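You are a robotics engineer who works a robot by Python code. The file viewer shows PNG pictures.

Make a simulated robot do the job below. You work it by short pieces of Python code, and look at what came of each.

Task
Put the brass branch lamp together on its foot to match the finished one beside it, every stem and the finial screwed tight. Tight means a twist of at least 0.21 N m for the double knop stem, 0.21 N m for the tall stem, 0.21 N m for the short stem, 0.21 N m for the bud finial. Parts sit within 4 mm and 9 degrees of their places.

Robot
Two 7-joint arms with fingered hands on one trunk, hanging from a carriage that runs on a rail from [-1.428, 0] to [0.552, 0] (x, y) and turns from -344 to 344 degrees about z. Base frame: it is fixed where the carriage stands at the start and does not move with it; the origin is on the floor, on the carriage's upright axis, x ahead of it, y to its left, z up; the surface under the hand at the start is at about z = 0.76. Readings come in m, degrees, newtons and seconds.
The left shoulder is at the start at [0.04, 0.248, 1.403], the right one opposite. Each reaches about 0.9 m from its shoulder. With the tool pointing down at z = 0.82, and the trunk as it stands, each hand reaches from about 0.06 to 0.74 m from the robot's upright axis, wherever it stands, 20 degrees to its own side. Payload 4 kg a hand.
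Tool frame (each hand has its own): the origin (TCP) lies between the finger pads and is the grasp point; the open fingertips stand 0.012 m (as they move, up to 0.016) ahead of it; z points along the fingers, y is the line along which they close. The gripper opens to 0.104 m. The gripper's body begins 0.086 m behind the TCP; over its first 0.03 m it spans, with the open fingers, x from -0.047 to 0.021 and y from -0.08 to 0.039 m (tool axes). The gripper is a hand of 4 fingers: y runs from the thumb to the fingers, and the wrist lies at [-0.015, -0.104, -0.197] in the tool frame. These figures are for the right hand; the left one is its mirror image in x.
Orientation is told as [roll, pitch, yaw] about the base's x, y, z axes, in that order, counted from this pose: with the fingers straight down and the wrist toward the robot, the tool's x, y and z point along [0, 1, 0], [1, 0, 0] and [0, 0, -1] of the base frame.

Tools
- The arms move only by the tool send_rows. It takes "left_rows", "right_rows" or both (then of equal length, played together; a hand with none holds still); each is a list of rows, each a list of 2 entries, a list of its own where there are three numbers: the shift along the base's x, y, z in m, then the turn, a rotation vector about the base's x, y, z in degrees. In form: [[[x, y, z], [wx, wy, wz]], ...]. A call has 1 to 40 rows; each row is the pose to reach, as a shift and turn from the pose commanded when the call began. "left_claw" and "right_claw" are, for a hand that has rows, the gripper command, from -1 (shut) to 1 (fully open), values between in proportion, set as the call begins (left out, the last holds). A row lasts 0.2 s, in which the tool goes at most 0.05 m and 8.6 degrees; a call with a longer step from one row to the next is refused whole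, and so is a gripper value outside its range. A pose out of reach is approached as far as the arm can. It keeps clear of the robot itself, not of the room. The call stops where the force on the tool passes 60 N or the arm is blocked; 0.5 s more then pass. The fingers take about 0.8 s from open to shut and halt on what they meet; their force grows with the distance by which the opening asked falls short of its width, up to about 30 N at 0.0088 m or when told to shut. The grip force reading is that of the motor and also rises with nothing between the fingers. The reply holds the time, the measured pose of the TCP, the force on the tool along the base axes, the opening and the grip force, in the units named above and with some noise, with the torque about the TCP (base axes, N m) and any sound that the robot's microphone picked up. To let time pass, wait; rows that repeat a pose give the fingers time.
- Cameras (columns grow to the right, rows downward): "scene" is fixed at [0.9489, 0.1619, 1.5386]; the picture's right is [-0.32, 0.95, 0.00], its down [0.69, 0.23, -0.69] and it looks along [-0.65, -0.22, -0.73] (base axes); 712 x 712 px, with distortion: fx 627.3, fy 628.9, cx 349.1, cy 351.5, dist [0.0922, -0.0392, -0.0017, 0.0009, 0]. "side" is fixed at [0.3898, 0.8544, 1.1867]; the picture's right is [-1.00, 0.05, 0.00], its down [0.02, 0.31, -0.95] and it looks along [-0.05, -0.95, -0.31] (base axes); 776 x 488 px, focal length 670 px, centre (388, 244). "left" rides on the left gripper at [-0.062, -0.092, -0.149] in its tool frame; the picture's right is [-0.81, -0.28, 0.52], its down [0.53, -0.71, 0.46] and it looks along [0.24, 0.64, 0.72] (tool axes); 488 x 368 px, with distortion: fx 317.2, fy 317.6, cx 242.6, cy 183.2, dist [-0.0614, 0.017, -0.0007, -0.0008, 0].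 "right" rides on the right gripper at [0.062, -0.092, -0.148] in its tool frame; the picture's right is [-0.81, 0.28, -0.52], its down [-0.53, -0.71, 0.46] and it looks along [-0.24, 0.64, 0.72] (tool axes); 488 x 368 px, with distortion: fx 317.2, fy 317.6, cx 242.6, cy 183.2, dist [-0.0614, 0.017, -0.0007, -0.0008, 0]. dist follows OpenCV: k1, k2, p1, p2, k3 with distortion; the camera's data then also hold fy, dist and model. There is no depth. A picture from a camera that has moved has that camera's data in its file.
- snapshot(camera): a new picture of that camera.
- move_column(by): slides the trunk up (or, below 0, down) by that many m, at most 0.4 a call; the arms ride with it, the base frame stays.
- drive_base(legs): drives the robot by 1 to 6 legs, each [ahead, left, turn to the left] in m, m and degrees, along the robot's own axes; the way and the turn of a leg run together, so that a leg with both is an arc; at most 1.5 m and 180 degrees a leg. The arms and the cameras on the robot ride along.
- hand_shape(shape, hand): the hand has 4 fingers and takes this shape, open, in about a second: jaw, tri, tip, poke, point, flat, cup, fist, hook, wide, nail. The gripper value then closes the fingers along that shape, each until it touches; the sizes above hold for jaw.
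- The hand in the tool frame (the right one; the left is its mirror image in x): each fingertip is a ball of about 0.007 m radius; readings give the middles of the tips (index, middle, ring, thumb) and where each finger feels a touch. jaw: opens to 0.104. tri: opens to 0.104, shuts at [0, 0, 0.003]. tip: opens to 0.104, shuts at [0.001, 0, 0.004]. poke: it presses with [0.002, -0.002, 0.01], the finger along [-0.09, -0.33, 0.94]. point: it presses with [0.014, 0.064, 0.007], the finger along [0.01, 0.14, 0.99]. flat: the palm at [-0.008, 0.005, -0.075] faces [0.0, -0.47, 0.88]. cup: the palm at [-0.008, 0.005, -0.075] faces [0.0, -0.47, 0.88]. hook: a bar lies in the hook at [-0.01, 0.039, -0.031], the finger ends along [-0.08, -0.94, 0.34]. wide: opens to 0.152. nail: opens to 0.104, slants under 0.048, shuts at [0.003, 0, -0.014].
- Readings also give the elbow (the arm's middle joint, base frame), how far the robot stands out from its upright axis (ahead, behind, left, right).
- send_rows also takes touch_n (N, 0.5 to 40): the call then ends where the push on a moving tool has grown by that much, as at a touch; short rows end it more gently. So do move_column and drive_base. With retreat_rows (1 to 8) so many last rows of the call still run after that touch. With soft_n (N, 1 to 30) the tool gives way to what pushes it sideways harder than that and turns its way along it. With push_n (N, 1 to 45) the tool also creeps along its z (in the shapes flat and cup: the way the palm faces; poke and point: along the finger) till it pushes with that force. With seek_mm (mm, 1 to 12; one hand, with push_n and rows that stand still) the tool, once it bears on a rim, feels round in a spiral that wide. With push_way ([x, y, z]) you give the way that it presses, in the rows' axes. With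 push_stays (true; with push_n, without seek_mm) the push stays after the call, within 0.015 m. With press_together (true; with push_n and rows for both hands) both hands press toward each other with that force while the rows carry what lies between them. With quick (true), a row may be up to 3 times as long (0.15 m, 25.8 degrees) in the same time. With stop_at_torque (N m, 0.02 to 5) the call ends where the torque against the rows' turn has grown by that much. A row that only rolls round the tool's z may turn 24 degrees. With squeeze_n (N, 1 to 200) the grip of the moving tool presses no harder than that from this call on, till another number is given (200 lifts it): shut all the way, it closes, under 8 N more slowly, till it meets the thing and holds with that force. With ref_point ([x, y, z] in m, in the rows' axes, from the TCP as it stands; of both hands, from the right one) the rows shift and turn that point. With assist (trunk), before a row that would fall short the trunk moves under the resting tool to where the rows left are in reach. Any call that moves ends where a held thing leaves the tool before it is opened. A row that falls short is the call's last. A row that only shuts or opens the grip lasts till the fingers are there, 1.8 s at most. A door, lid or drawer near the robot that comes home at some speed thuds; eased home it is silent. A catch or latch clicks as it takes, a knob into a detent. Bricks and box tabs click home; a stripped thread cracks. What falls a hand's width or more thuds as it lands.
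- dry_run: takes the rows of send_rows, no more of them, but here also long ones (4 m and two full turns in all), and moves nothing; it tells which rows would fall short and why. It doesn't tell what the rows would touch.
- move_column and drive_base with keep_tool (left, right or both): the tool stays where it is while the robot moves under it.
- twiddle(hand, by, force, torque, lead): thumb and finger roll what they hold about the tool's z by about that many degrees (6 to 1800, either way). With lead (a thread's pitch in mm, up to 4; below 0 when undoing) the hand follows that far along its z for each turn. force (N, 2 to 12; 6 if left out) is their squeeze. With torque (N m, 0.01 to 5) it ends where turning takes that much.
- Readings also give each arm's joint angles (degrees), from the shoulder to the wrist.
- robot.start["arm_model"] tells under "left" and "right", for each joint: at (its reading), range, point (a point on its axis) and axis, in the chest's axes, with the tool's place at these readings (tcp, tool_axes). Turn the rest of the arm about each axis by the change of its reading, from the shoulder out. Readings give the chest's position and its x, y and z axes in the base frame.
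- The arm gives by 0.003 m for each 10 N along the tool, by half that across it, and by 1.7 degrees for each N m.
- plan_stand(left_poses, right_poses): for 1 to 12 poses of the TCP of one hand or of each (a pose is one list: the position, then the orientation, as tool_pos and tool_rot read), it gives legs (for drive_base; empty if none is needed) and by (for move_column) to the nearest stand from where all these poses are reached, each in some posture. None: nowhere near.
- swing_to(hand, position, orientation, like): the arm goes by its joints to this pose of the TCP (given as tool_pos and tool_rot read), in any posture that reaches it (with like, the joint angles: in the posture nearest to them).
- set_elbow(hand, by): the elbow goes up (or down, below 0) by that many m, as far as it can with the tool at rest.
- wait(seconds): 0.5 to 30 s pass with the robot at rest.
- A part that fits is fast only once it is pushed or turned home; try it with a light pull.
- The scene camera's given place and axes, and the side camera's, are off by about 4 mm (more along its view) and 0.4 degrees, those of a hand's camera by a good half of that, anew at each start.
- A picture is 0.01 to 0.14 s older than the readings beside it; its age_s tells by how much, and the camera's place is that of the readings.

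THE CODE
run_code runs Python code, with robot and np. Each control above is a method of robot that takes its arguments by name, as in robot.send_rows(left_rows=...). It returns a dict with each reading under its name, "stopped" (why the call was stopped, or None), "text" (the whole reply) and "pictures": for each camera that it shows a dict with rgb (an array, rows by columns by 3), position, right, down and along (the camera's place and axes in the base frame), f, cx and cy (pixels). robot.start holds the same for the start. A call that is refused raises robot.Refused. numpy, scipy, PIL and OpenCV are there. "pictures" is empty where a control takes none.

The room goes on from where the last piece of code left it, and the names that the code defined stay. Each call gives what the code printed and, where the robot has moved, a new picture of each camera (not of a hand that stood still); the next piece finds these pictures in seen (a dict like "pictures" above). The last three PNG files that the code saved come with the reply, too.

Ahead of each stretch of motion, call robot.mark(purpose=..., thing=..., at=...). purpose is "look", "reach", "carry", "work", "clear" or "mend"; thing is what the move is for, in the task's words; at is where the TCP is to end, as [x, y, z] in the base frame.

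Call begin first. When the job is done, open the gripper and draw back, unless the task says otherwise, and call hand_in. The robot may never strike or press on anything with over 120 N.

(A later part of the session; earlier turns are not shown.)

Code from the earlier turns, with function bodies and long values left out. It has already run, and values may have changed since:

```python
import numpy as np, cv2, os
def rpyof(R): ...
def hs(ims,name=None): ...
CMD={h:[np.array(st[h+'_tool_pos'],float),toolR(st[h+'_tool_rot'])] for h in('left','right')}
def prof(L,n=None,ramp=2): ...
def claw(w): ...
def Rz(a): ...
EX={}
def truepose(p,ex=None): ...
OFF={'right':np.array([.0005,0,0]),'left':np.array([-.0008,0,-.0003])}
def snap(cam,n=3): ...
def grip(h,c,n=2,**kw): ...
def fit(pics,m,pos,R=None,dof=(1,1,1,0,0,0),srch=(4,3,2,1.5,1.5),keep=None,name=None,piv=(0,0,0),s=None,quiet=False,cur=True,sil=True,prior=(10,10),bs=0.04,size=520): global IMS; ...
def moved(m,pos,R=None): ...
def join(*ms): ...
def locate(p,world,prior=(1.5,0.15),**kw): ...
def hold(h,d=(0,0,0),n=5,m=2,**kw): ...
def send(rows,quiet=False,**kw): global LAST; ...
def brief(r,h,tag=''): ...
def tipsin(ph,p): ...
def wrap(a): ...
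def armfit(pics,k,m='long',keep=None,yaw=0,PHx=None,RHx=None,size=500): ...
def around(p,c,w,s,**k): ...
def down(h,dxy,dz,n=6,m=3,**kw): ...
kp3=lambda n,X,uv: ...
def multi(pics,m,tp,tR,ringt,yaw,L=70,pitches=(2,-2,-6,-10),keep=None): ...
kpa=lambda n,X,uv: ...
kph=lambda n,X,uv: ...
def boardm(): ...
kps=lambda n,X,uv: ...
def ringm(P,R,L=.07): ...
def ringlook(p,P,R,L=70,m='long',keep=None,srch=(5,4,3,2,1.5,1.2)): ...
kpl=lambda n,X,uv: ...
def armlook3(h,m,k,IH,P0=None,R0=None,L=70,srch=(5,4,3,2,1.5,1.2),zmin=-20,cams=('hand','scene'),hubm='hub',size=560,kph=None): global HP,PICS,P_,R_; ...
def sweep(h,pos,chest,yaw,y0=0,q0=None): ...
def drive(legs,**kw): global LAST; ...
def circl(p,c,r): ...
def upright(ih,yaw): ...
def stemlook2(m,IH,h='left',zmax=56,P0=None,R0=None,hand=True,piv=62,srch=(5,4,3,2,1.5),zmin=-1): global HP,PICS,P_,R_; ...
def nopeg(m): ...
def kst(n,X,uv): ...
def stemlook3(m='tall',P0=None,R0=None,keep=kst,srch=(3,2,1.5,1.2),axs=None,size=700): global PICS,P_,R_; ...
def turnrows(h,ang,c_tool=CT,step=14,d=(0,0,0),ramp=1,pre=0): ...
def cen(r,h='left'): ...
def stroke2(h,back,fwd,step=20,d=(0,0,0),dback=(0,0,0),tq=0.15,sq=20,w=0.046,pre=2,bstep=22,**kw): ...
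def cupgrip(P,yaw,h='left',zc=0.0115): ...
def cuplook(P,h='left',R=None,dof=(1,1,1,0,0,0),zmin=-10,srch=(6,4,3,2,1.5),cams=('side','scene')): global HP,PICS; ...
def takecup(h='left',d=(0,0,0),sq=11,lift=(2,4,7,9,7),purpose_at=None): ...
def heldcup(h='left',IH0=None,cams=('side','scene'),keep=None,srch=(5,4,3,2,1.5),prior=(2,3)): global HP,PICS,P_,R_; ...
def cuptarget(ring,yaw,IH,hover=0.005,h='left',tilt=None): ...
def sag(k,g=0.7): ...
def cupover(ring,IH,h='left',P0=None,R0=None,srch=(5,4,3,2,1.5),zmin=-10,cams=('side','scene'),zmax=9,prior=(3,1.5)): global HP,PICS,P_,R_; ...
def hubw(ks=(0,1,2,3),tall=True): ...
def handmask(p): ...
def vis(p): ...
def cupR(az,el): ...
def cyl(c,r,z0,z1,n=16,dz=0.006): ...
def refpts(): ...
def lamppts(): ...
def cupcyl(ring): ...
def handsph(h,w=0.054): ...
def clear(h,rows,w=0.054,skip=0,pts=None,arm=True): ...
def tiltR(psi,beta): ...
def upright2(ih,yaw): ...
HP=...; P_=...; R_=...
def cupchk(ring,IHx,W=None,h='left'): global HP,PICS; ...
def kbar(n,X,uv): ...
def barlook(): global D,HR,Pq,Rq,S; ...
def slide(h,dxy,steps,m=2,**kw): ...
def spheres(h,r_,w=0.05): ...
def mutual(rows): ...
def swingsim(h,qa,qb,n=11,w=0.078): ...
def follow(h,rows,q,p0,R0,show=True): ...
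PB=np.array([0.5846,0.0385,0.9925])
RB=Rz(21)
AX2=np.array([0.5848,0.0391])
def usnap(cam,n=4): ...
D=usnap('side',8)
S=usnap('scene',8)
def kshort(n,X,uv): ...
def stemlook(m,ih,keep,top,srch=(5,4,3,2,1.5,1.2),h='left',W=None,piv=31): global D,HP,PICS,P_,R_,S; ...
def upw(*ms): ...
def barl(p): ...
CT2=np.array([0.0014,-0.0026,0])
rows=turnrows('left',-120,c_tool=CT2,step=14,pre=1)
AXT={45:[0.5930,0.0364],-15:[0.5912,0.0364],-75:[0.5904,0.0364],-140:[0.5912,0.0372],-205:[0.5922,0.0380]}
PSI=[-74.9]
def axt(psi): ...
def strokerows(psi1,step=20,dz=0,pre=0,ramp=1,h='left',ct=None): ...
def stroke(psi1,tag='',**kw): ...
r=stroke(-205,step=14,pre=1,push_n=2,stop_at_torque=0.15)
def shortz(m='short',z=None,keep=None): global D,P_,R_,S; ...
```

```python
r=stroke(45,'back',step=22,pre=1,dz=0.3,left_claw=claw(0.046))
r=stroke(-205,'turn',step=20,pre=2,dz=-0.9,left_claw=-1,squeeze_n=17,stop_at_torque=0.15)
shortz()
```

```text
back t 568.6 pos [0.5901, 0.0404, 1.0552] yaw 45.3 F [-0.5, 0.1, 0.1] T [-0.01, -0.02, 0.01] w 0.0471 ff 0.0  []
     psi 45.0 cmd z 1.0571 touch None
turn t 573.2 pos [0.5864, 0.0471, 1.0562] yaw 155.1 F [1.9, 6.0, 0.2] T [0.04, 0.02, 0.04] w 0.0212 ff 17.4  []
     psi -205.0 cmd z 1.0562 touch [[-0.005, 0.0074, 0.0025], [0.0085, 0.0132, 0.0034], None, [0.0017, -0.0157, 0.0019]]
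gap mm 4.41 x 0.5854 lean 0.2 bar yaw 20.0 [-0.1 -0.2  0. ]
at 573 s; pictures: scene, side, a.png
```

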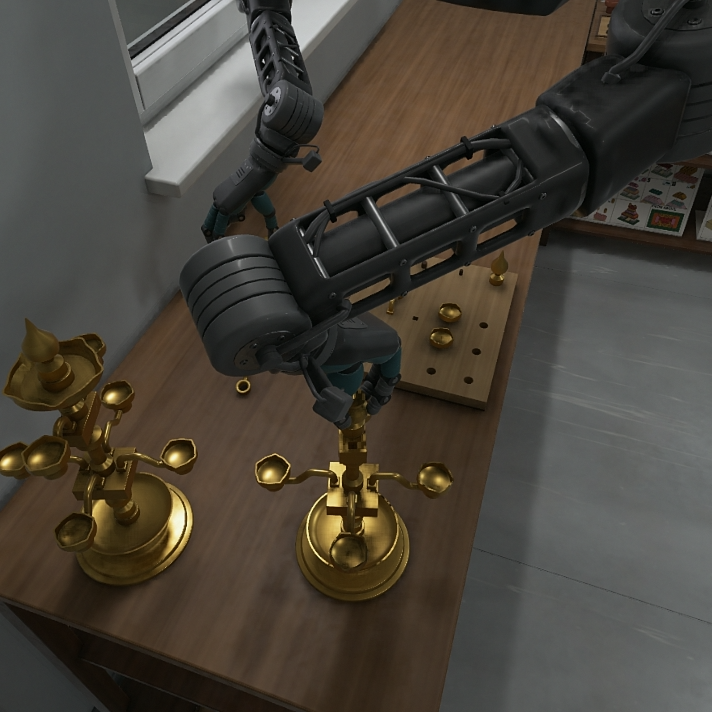

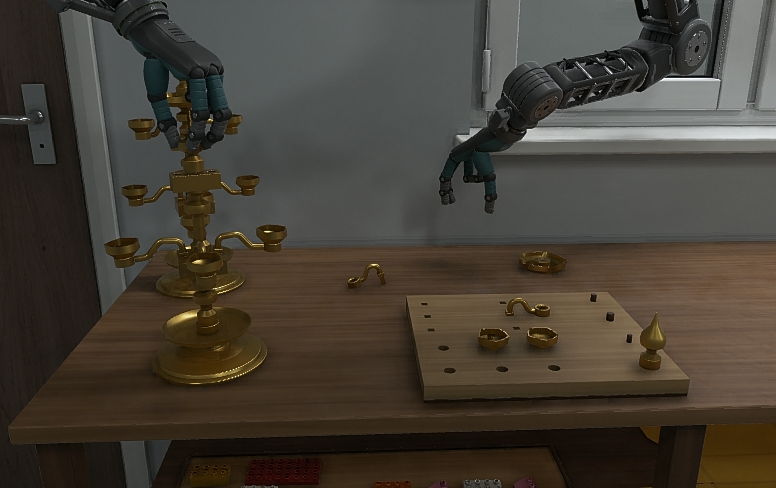

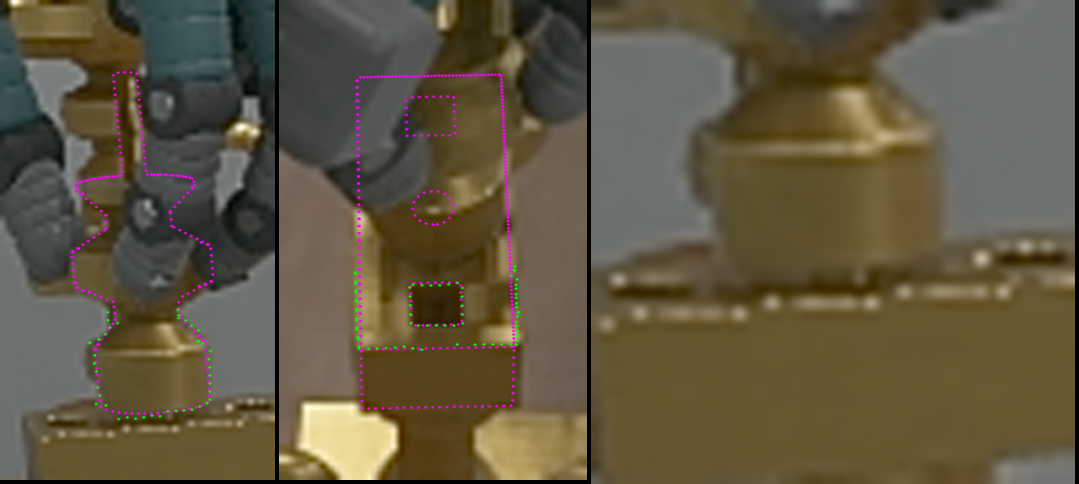

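```python
for i in range(2):
    r=stroke(45,'back',step=22,pre=1,dz=0.0,left_claw=claw(0.046))
    r=stroke(-205,'turn',step=20,pre=2,dz=-0.75,left_claw=-1,squeeze_n=13,stop_at_torque=0.15); print(cen(r))
    if r['stopped'] or np.hypot(*r['left_force'][:2])>7: break
shortz()
```

```text
back t 578.6 pos [0.5922, 0.0414, 1.055] yaw 45.4 F [-0.6, 0.2, -0.4] T [-0.01, 0.0, 0.0] w 0.0466 ff 0.1  []
     psi 45.0 cmd z 1.0562 touch None
turn t 583.7 pos [0.5853, 0.0462, 1.0534] yaw 155.4 F [-0.6, 5.3, -0.1] T [0.07, 0.04, 0.0] w 0.0212 ff 13.6  []
     psi -205.0 cmd z 1.0554 touch [[-0.0064, 0.0072, 0.0043], [0.0078, 0.0113, 0.0042], None, [0.0046, -0.0185, 0.0017]]
[[ 4.4 -3.4 15.1]
 [ 5.3 -3.4 20.1]]
back t 589.0 pos [0.5917, 0.0384, 1.0534] yaw 45.3 F [-0.4, 0.6, -0.2] T [0.02, -0.03, 0.0] w 0.0466 ff 0.0  []
     psi 45.0 cmd z 1.0554 touch None
turn t 593.9 pos [0.5864, 0.0451, 1.0542] yaw 155.2 F [-0.8, 5.5, 1.7] T [0.03, 0.01, -0.06] w 0.0196 ff 12.9  []
     psi -205.0 cmd z 1.0547 touch [[-0.0069, 0.0073, 0.0046], [0.0071, 0.0131, 0.0046], None, [0.0023, -0.0155, 0.0027]]
[[ 4.8 -1.2 14.5]
 [ 4.8 -1.5 19.4]]
gap mm 1.74 x 0.5854 lean -0.2 bar yaw 19.3 [-0.1 -0.1  0. ]
at 594 s; pictures: scene, side, a.png
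```

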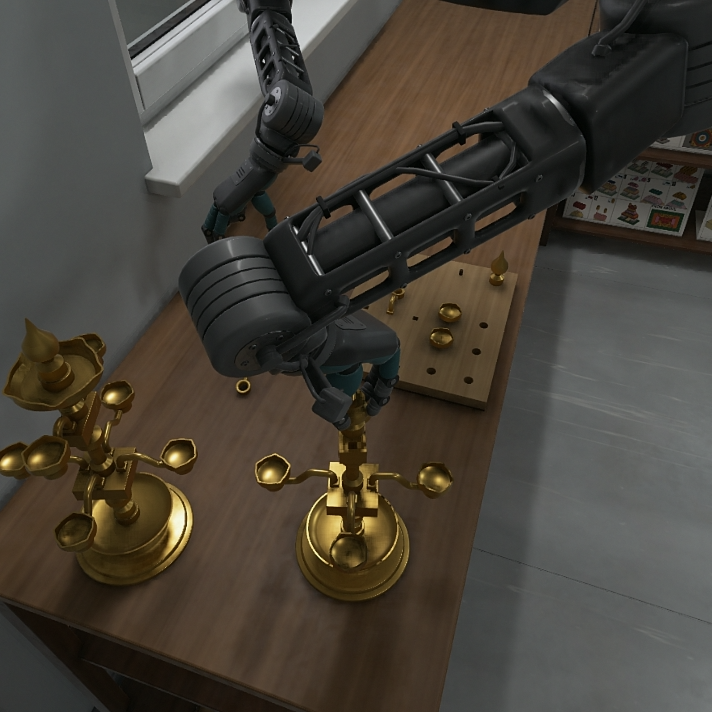

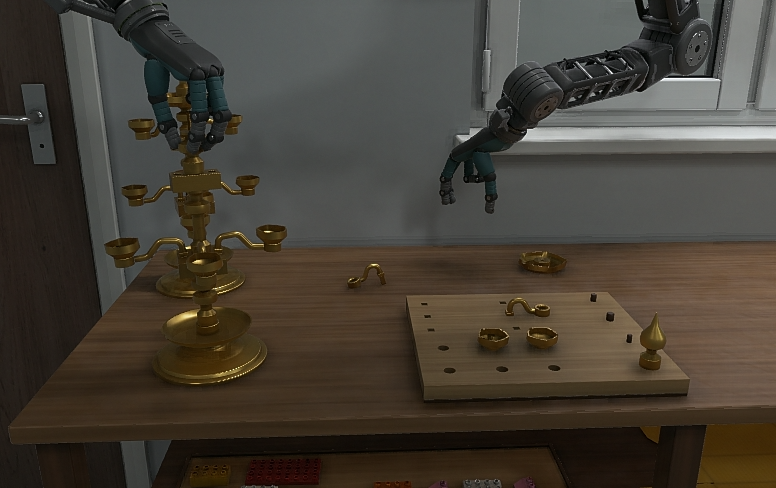

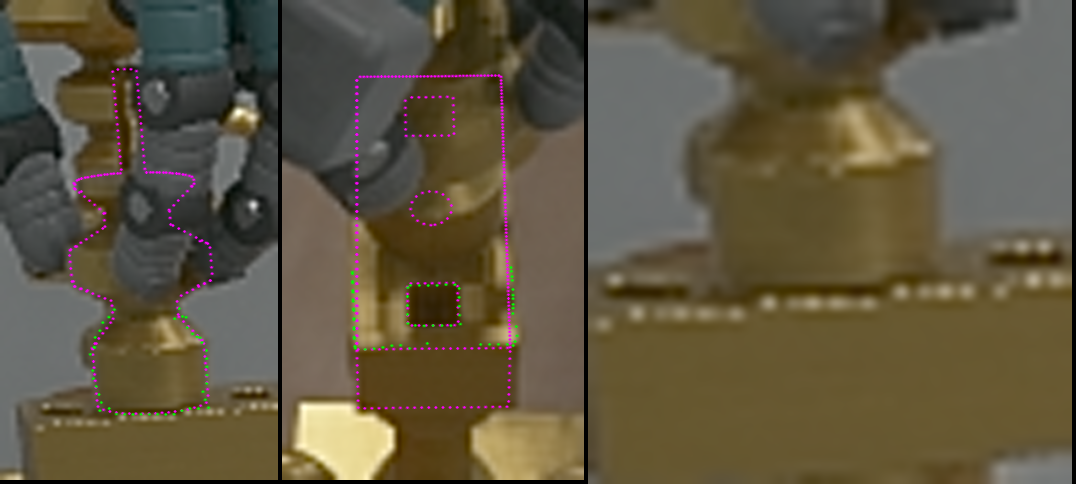

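```python
AXT[45]=[0.5918,0.0378]; AXT[-15]=[0.5908,0.0370]; AXT[-205]=[0.5922,0.0388]
r=stroke(45,'back',step=22,pre=1,dz=-0.3,left_claw=claw(0.046))
r=stroke(-205,'turn',step=14,pre=2,dz=-0.7,left_claw=-1,squeeze_n=17,stop_at_torque=0.14); print(cen(r))
shortz()
```

```text
back t 599.7 pos [0.5904, 0.0406, 1.0527] yaw 45.3 F [-0.9, 0.1, 0.4] T [-0.03, 0.01, -0.01] w 0.0472 ff 0.0  []
     psi 45.0 cmd z 1.0544 touch None
turn t 605.2 pos [0.585, 0.0435, 1.0518] yaw 155.5 F [-4.0, 3.1, 2.3] T [0.02, 0.03, 0.05] w 0.0195 ff 17.0  []
     psi -205.0 cmd z 1.0537 touch [[-0.0066, 0.0091, 0.0041], [0.007, 0.0111, 0.004], None, [0.0013, -0.0191, 0.0039]]
[[ 2.2 -3.6 15.5]
 [ 1.1 -3.6 19. ]]
gap mm 1.65 x 0.5852 lean -0.0 bar yaw 19.9 [-0.1 -0.2  0. ]
at 606 s; pictures: scene, left, side, a.png
```

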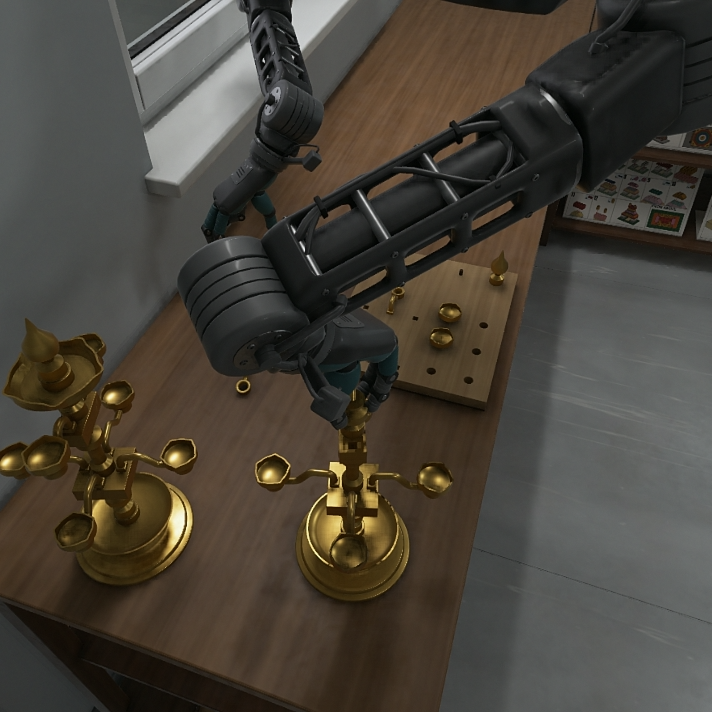

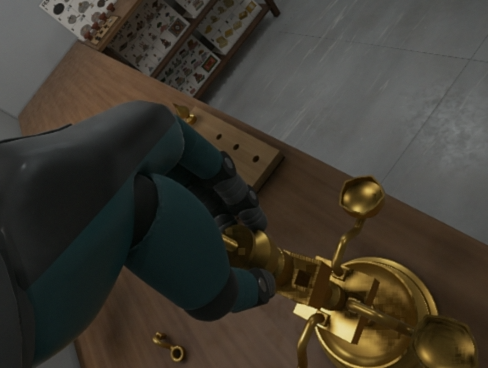

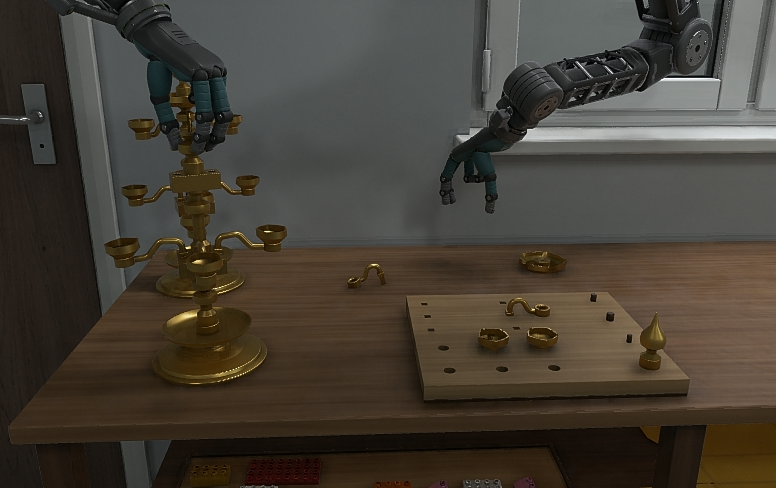

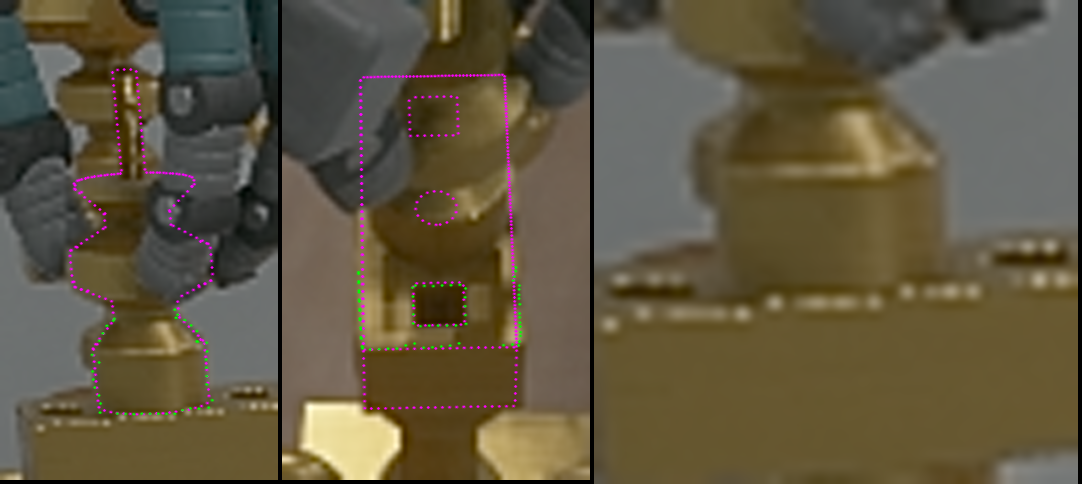

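```python
AXT[-205]=[0.5915,0.0393]
r=stroke(45,'back',step=22,pre=1,dz=0.2,left_claw=claw(0.046))
r=stroke(-205,'turn',step=12,pre=2,dz=-0.7,left_claw=-1,squeeze_n=18,stop_at_torque=0.14); print(cen(r))
shortz()
```

```text
back t 610.7 pos [0.5897, 0.0408, 1.0531] yaw 45.3 F [0.2, -0.9, -0.1] T [-0.01, 0.02, 0.03] w 0.0471 ff 0.1  []
     psi 45.0 cmd z 1.0539 touch None
turn t 615.1 pos [0.5844, 0.0335, 1.0531] yaw -43.5 F [-2.9, -2.3, 0.9] T [-0.01, -0.01, -0.02] w 0.0207 ff 17.6 stopped in row 11 (left hand): the torque grew by the amount asked; the commanded pose is now the measured one []
     psi -43.7 cmd z 1.0536 touch [[-0.0061, 0.0083, 0.0027], [0.008, 0.0112, 0.0033], None, [0.0001, -0.0182, 0.0036]]
[[ 3.7 -3.4 15.2]
 [ 4.7 -3.4 19.5]]
gap mm 1.21 x 0.5853 lean -0.2 bar yaw 18.3 [ 0.2 -0.3  0. ]
at 615 s; pictures: scene, left, side, a.png
```

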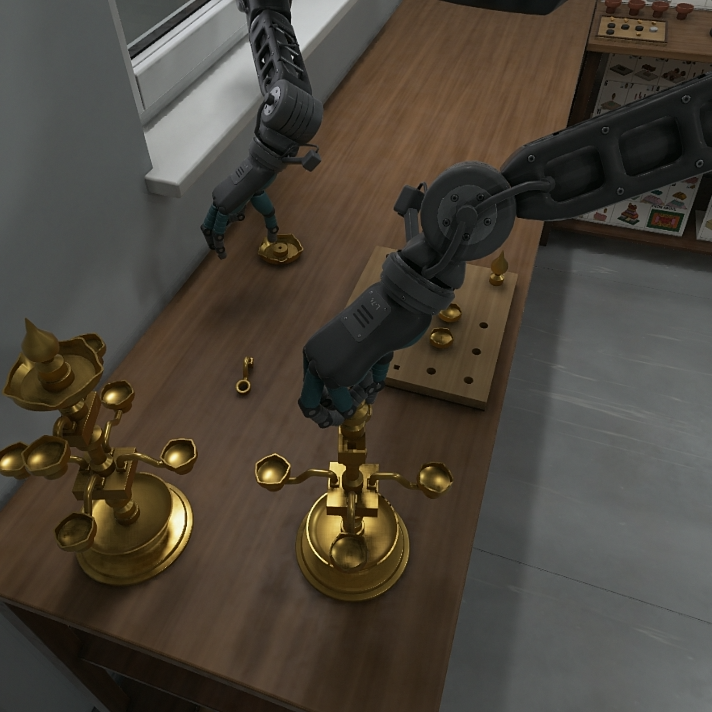

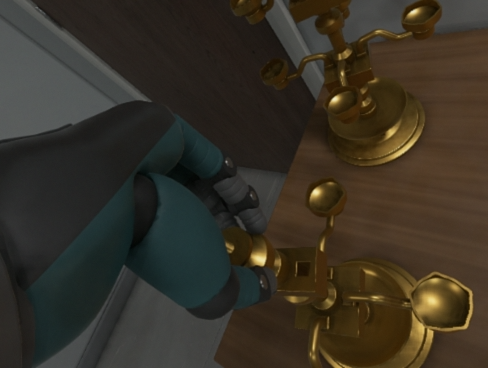

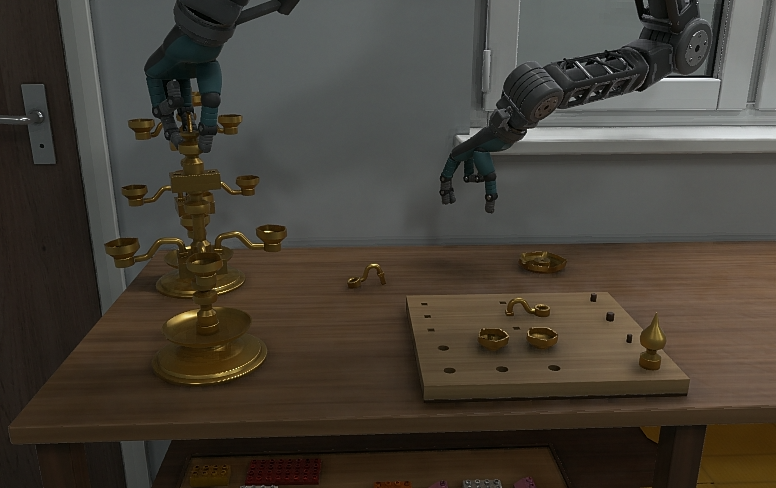

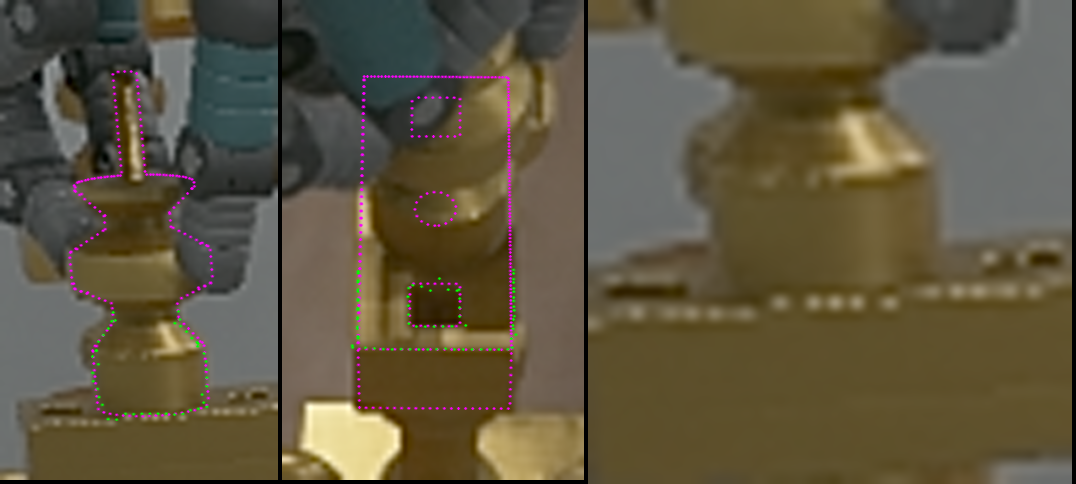

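```python
def tight2(goal=0.31,step=5,nmax=8,sq=28,d=(0,0)):
    for i in range(nmax):
        rows=turnrows('left',-step,c_tool=CT2,step=step/1.9,ramp=0); rows=np.vstack([rows,rows[-1:]]) 
        if i==0: rows[:,0]+=d[0]/1000; rows[:,1]+=d[1]/1000
        r=send({'left':rows},quiet=True,squeeze_n=sq,left_claw=-1); brief(r,'left','tight'); PSI[0]-=step
        T=r['left_torque'][2]
        if T>=goal or r['stopped']: break
        if T>goal-0.07: step=min(step,3)
    return r
r=tight2(nmax=3,d=(-0.6,-0.5)); print(cen(r)); shortz()
```

```text
tight t 616.2 pos [0.5834, 0.0321, 1.0519] yaw -48.4 F [-5.5, -3.4, 0.7] T [-0.02, -0.01, 0.11] w 0.0159 ff 27.9  []
tight t 617.1 pos [0.5802, 0.0326, 1.0528] yaw -53.8 F [-11.3, -3.2, 2.6] T [-0.05, 0.05, 0.02] w 0.0141 ff 28.2  []
tight t 618.1 pos [0.5786, 0.0325, 1.0534] yaw -58.5 F [-10.8, -4.7, 1.2] T [0.01, 0.05, -0.06] w 0.0152 ff 27.8  []
[[ 9.7 -2.9 14.4]
 [ 8.2 -4.  18.2]]
gap mm 1.15 x 0.5858 lean 0.2 bar yaw 20.0 [0.  0.4 0. ]
at 618 s; pictures: scene, left, side, a.png
```

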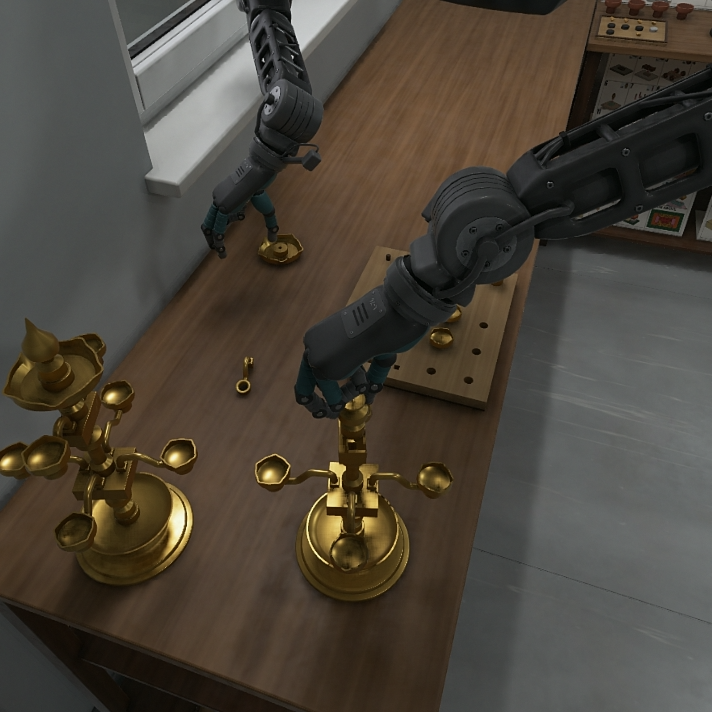

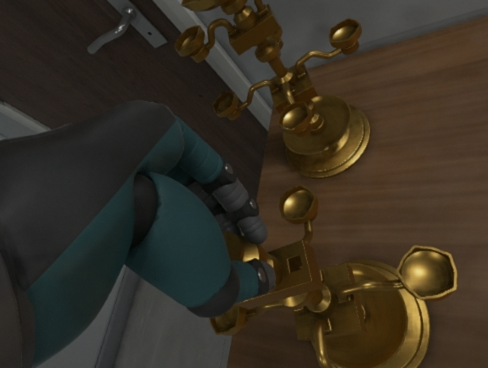

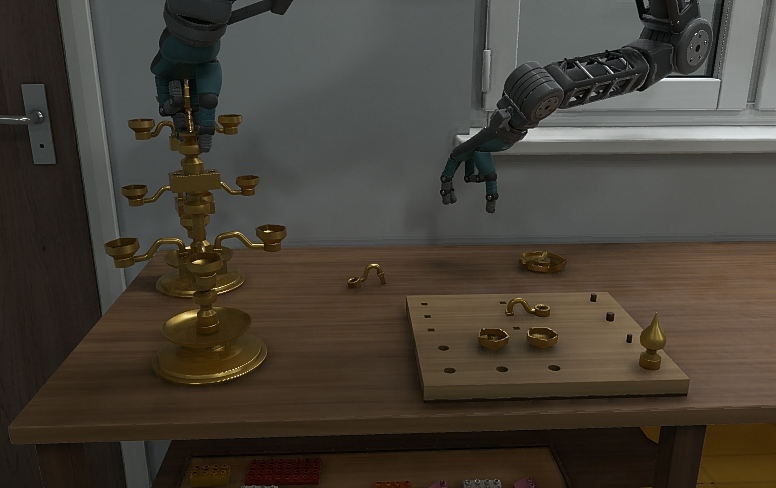

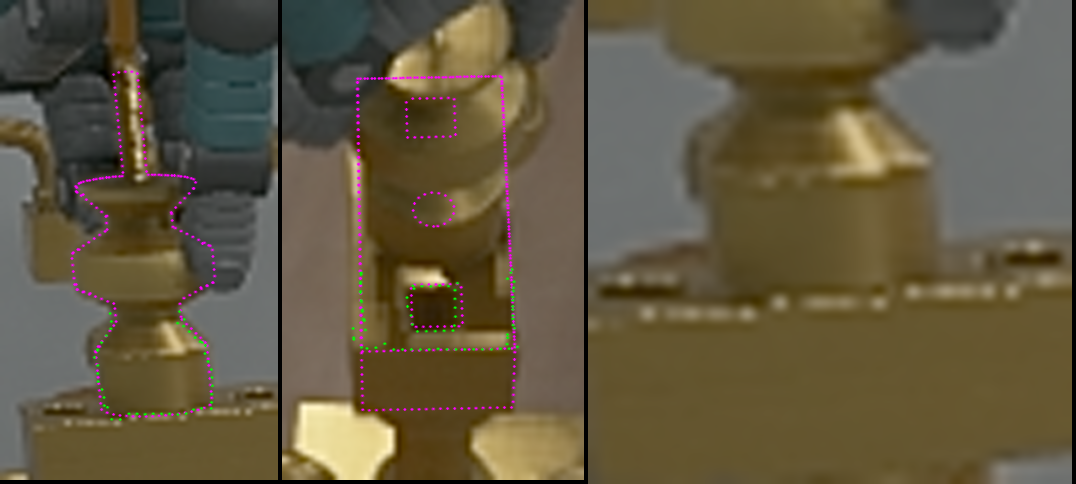

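```python
r=grip('left',claw(0.04),n=2,quiet=True); brief(r,'left')
def knoplook(m='short',zb=1.0115,zc=31,keep=None):
    global HP
    HP=snap('left',3); locate(HP,upw(),prior=(3,0.3),srch=(7,5,4,3,2,1.5),size=500,keep=vis(HP)); A=IMS[:1]
    Pk,Rk=fit([HP],m,np.r_[AX2+[0.0004,0],zb],np.eye(3),dof=(1,1,1,0,0,0),srch=(5,4,3,2,1.5),prior=(1,2),size=500,keep=keep or vis(HP))
    tp,tR=truepose(HP); c=tR.T@(Pk+[0,0,zc/1000]-tp)*1000; print('knop in tool',c.round(1)); hs(A+IMS,'a.png'); return c,tR
c,tR=knoplook(); print(CMD['left'][0],rpyof(CMD['left'][1]))
```

```text
t 620.9 pos [0.5782, 0.0309, 1.0524] yaw -59.0 F [0.1, -0.7, 0.2] T [-0.01, 0.02, -0.01] w 0.0394 ff 0.0  []
hand true-cmd mm [ -3.9  -1.8 -13.4] true-read [  8.    0.6 -12.2] rot [-0.42  1.76  0.65]
fit pos [0.5841 0.0391 1.011 ] rpy [0. 0. 0.] n [12] bias [0.05] med 0.21 sd [0.32 0.46 0.56]
knop in tool [ 2.2 -7.5 -1.7]
[0.5902 0.0333 1.0536] [  1.2169   0.4972 -58.6905]
at 621 s; pictures: scene, left, side, a.png
```

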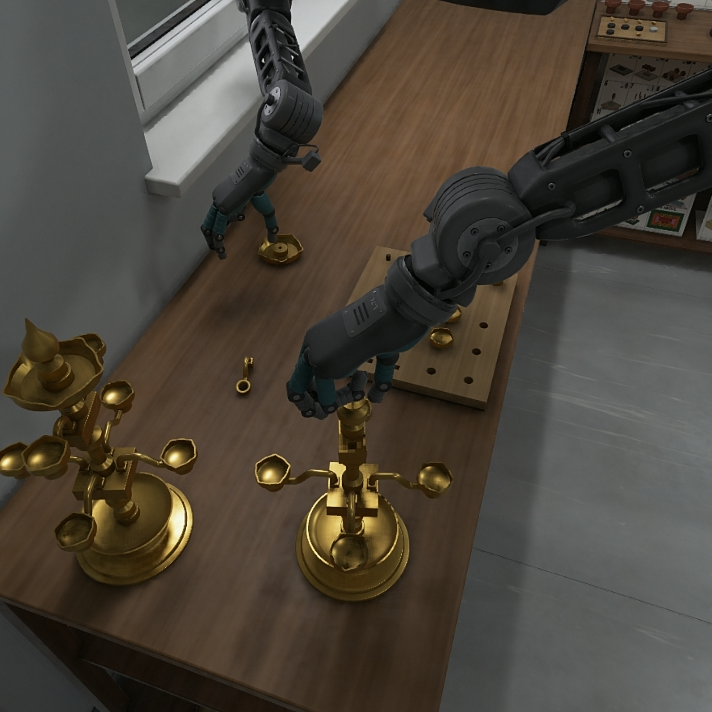

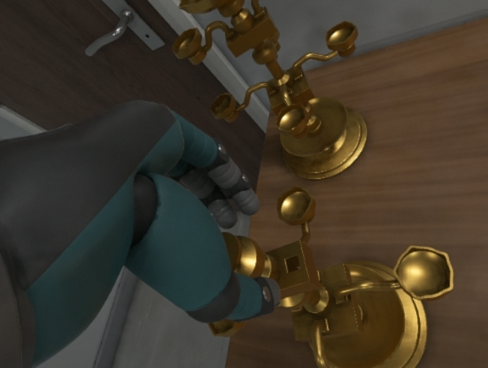

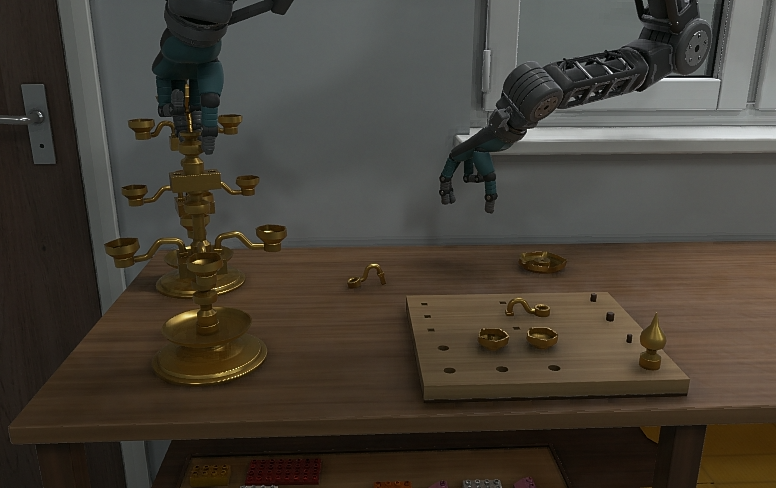

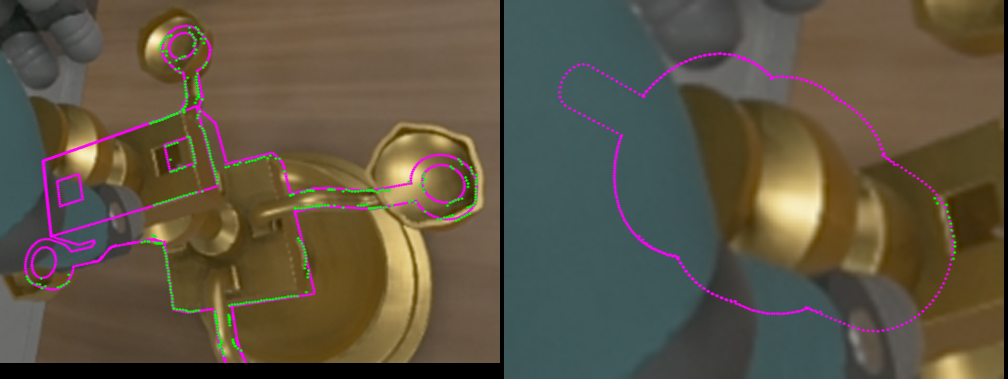

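```python
def knoplook(m='short',zb=1.0115,zc=31,keep=None,W=None):
    global HP
    HP=snap('left',3); EX[id(HP)]=np.r_[HP['tool'][0]+[-0.001,0.0003,-0.0035]-(CMD['left'][0]+OFF['left']),0,0,0]
    locate(HP,join(upw(),moved(m,np.r_[AX2+[0.0004,0],zb])) if W is None else W,prior=(3,0.3),srch=(7,5,4,3,2,1.5),size=600,keep=vis(HP)); A=IMS[:1]
    Pk,Rk=fit([HP],m,np.r_[AX2+[0.0004,0],zb],np.eye(3),dof=(1,1,1,0,0,0),srch=(4,3,2,1.5),prior=(1,2),size=500,keep=keep)
    tp,tR=truepose(HP); c=tR.T@(Pk+[0,0,zc/1000]-tp)*1000; print('knop in tool',c.round(1)); hs(A+IMS,'a.png'); return c,tR
c,tR=knoplook(keep=lambda n,X,uv:(uv[:,1]<262)&(uv[:,0]>232))
```

```text
hand true-cmd mm [-11.7  -2.3  -7.4] true-read [ 0.3  0.1 -6.2] rot [-0.29 -0.04  0.86]
fit pos [0.5847 0.0396 1.011 ] rpy [0. 0. 0.] n [72] bias [-0.] med 0.27 sd [0.35 0.2  0.49]
knop in tool [ 9.7 -4.1  4.4]
at 621 s; pictures: a.png
```

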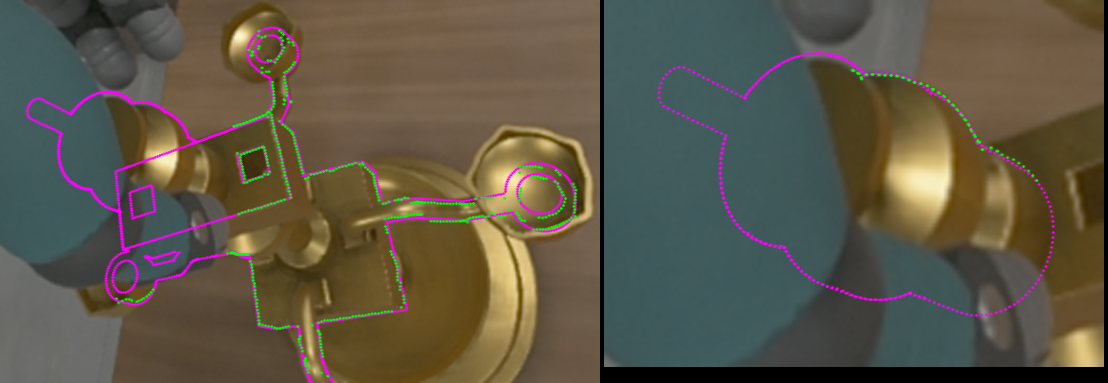

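```python
d=tR@(c-np.array([0.6,-2.3,3.5]))*0.9; print(d)
r=hold('left',d,n=1,m=2,quiet=True); brief(r,'left')
c,tR=knoplook(keep=lambda n,X,uv:(uv[:,1]<262)&(uv[:,0]>232))
```

```text
[ 6.13    5.715  -0.6346]
 t 621.7 pos [0.5908, 0.0408, 1.0527] yaw -58.4 F [-0.3, 0.1, -0.4] T [0.02, 0.0, 0.01] w 0.0394 ff 0.0  []
hand true-cmd mm [ -4.    1.2 -11.5] true-read [  1.5  -0.7 -11.2] rot [0.   0.03 0.94]
fit pos [0.5859 0.0398 1.0116] rpy [0. 0. 0.] n [78] bias [-0.06] med 0.34 sd [0.36 0.22 0.5 ]
knop in tool [-5.5 -3.1 -1.2]
at 622 s; pictures: scene, left, side, a.png
```

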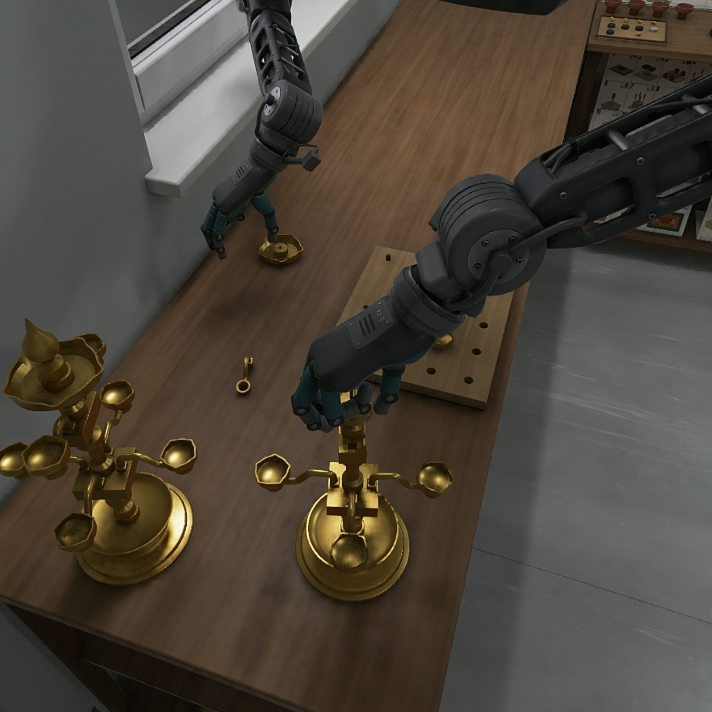

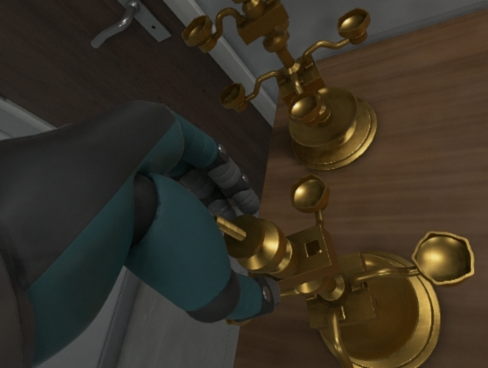

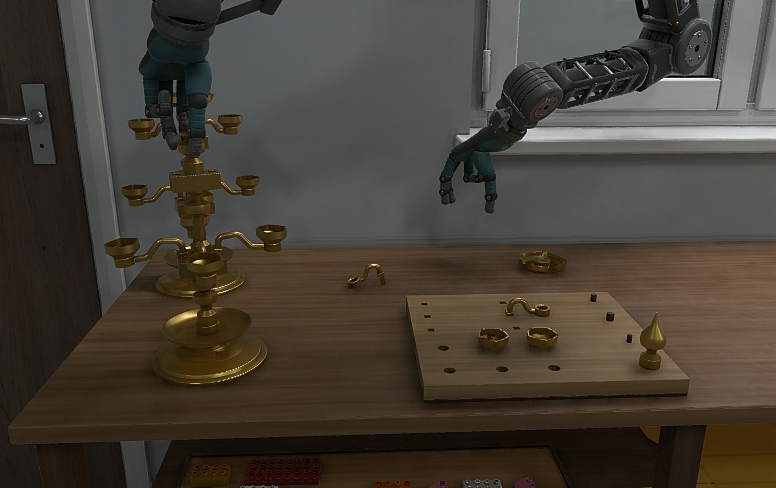

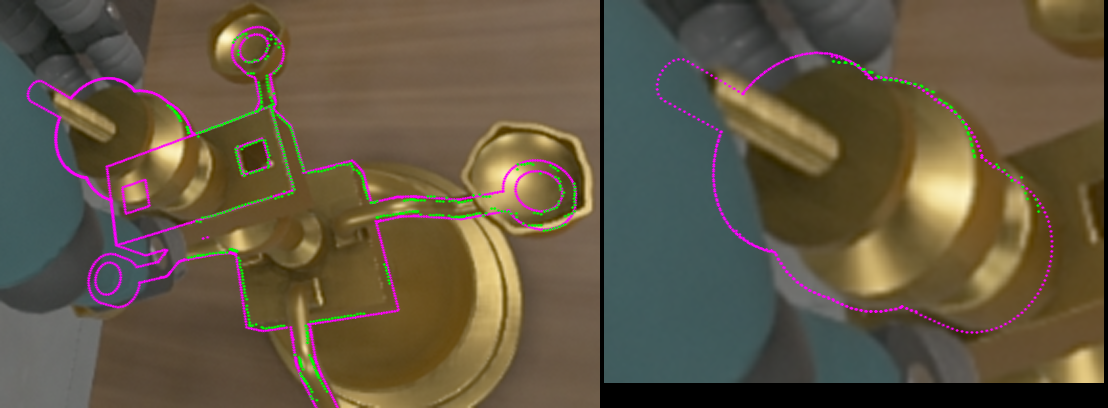

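```python
r=hold('left',(-3.3,-2.9,0.0),n=1,m=2,quiet=True); brief(r,'left'); print(CMD['left'][0])
def knop2(m='short',zb=1.0112,zc=31,keep=None):
    global HP,D,S
    HP=snap('left',3); EX[id(HP)]=np.r_[HP['tool'][0]+[-0.0005,0.0003,-0.0045]-(CMD['left'][0]+OFF['left']),0,0,0]
    Pk,Rk=fit([HP],m,np.r_[AX2+[0.0004,0],zb],np.eye(3),dof=(1,1,1,0,0,0),srch=(6,5,4,3,2,1.5),prior=(2,2),size=500,keep=keep or (lambda n,X,uv:(uv[:,1]<268)&(uv[:,0]>232)))
    tp,tR=truepose(HP); c=tR.T@(Pk+[0,0,zc/1000]-tp)*1000; print('knop in tool',c.round(1)); D=usnap('side',4); S=usnap('scene',3)
    ex=EX[id(HP)]; ex[:3]-=Pk-np.r_[AX2+[0.0004,0],zb]
    hs(IMS+[around(p,np.r_[AX2,zb+zc/1000],36,7,gain=1.5,lines=tipsin(HP,p)) for p in(D,S)],'a.png'); return c,tR
c,tR=knop2()
```

```text
t 622.4 pos [0.5895, 0.0392, 1.0519] yaw -58.4 F [0.6, 0.2, 0.3] T [0.02, 0.03, 0.0] w 0.0394 ff 0.1  []
[0.593  0.0361 1.053 ]
fit pos [0.5853 0.0406 1.0102] rpy [0. 0. 0.] n [118] bias [-0.01] med 0.39 sd [0.5  0.26 0.73]
knop in tool [-2.8 -2.8  6.1]
at 622 s; pictures: scene, left, side, a.png
```

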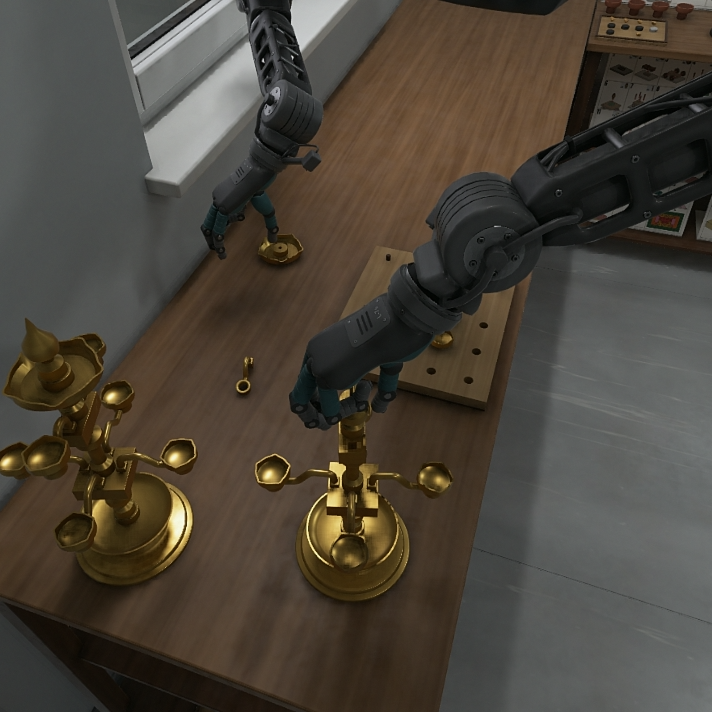

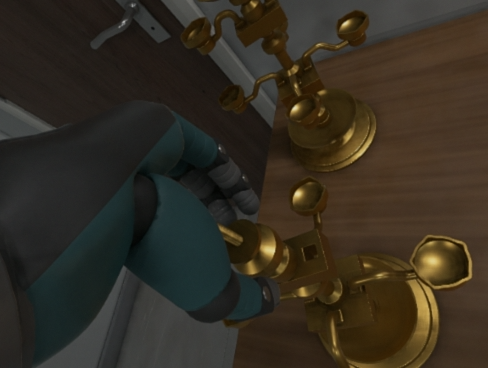

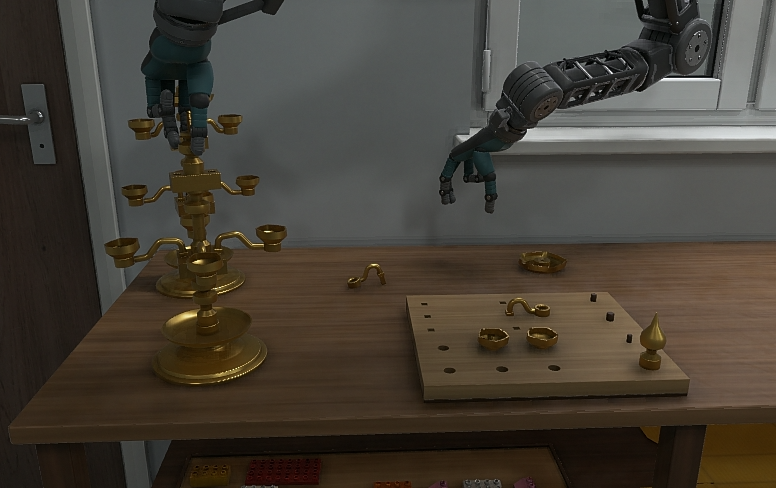

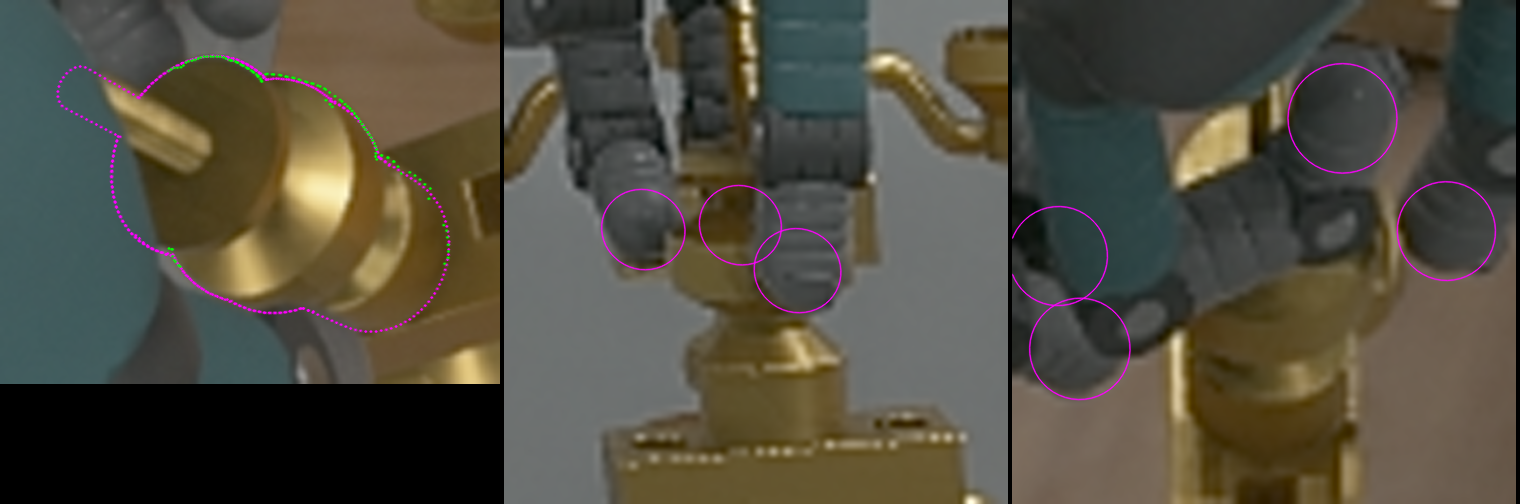

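```python
r=hold('left',(-2.0,-0.9,-2.0),n=0,m=2,quiet=True); brief(r,'left')
r=grip('left',-1,n=4,squeeze_n=20); print(cen(r))
```

```text
t 623.3 pos [0.5848, 0.0373, 1.0504] yaw -58.4 F [-0.9, 0.4, 0.0] T [-0.02, 0.01, 0.02] w 0.0394 ff 0.1  []
t 625.3 stopped: None
  left pos [0.5848, 0.0371, 1.0504] rot [1.7, 0.4, -58.4] d(mm) [-6.2  1.9 -0.6] F [0.2, -1.1, -0.2] T [-0.01, 0.02, 0.03] w 0.0224 ff 13.9
    q [94.6, 56.3, -119.6, 104.6, 73.2, -28.7, 16.1] elbow [0.384, 0.4063, 1.4025] tips [[-0.0088, 0.0153, 0.0043], [0.0092, 0.0176, 0.0046], [0.0246, -0.0077, -0.0633], [0.0004, -0.022, 0.003]]
  | left_mean force: [0.13, -0.24, 0.2]
  | left_touch: [[-0.0058, 0.0102, 0.0043], [0.0076, 0.0128, 0.004], -, [-0.0001, -0.0164, 0.0023]]
  | right_mean force: [0.11, 0.0, -0.01]
[[ 3.5 -1.7 15.1]
 [ 2.5 -1.7 20.4]]
at 625 s; pictures: scene, left, side
```

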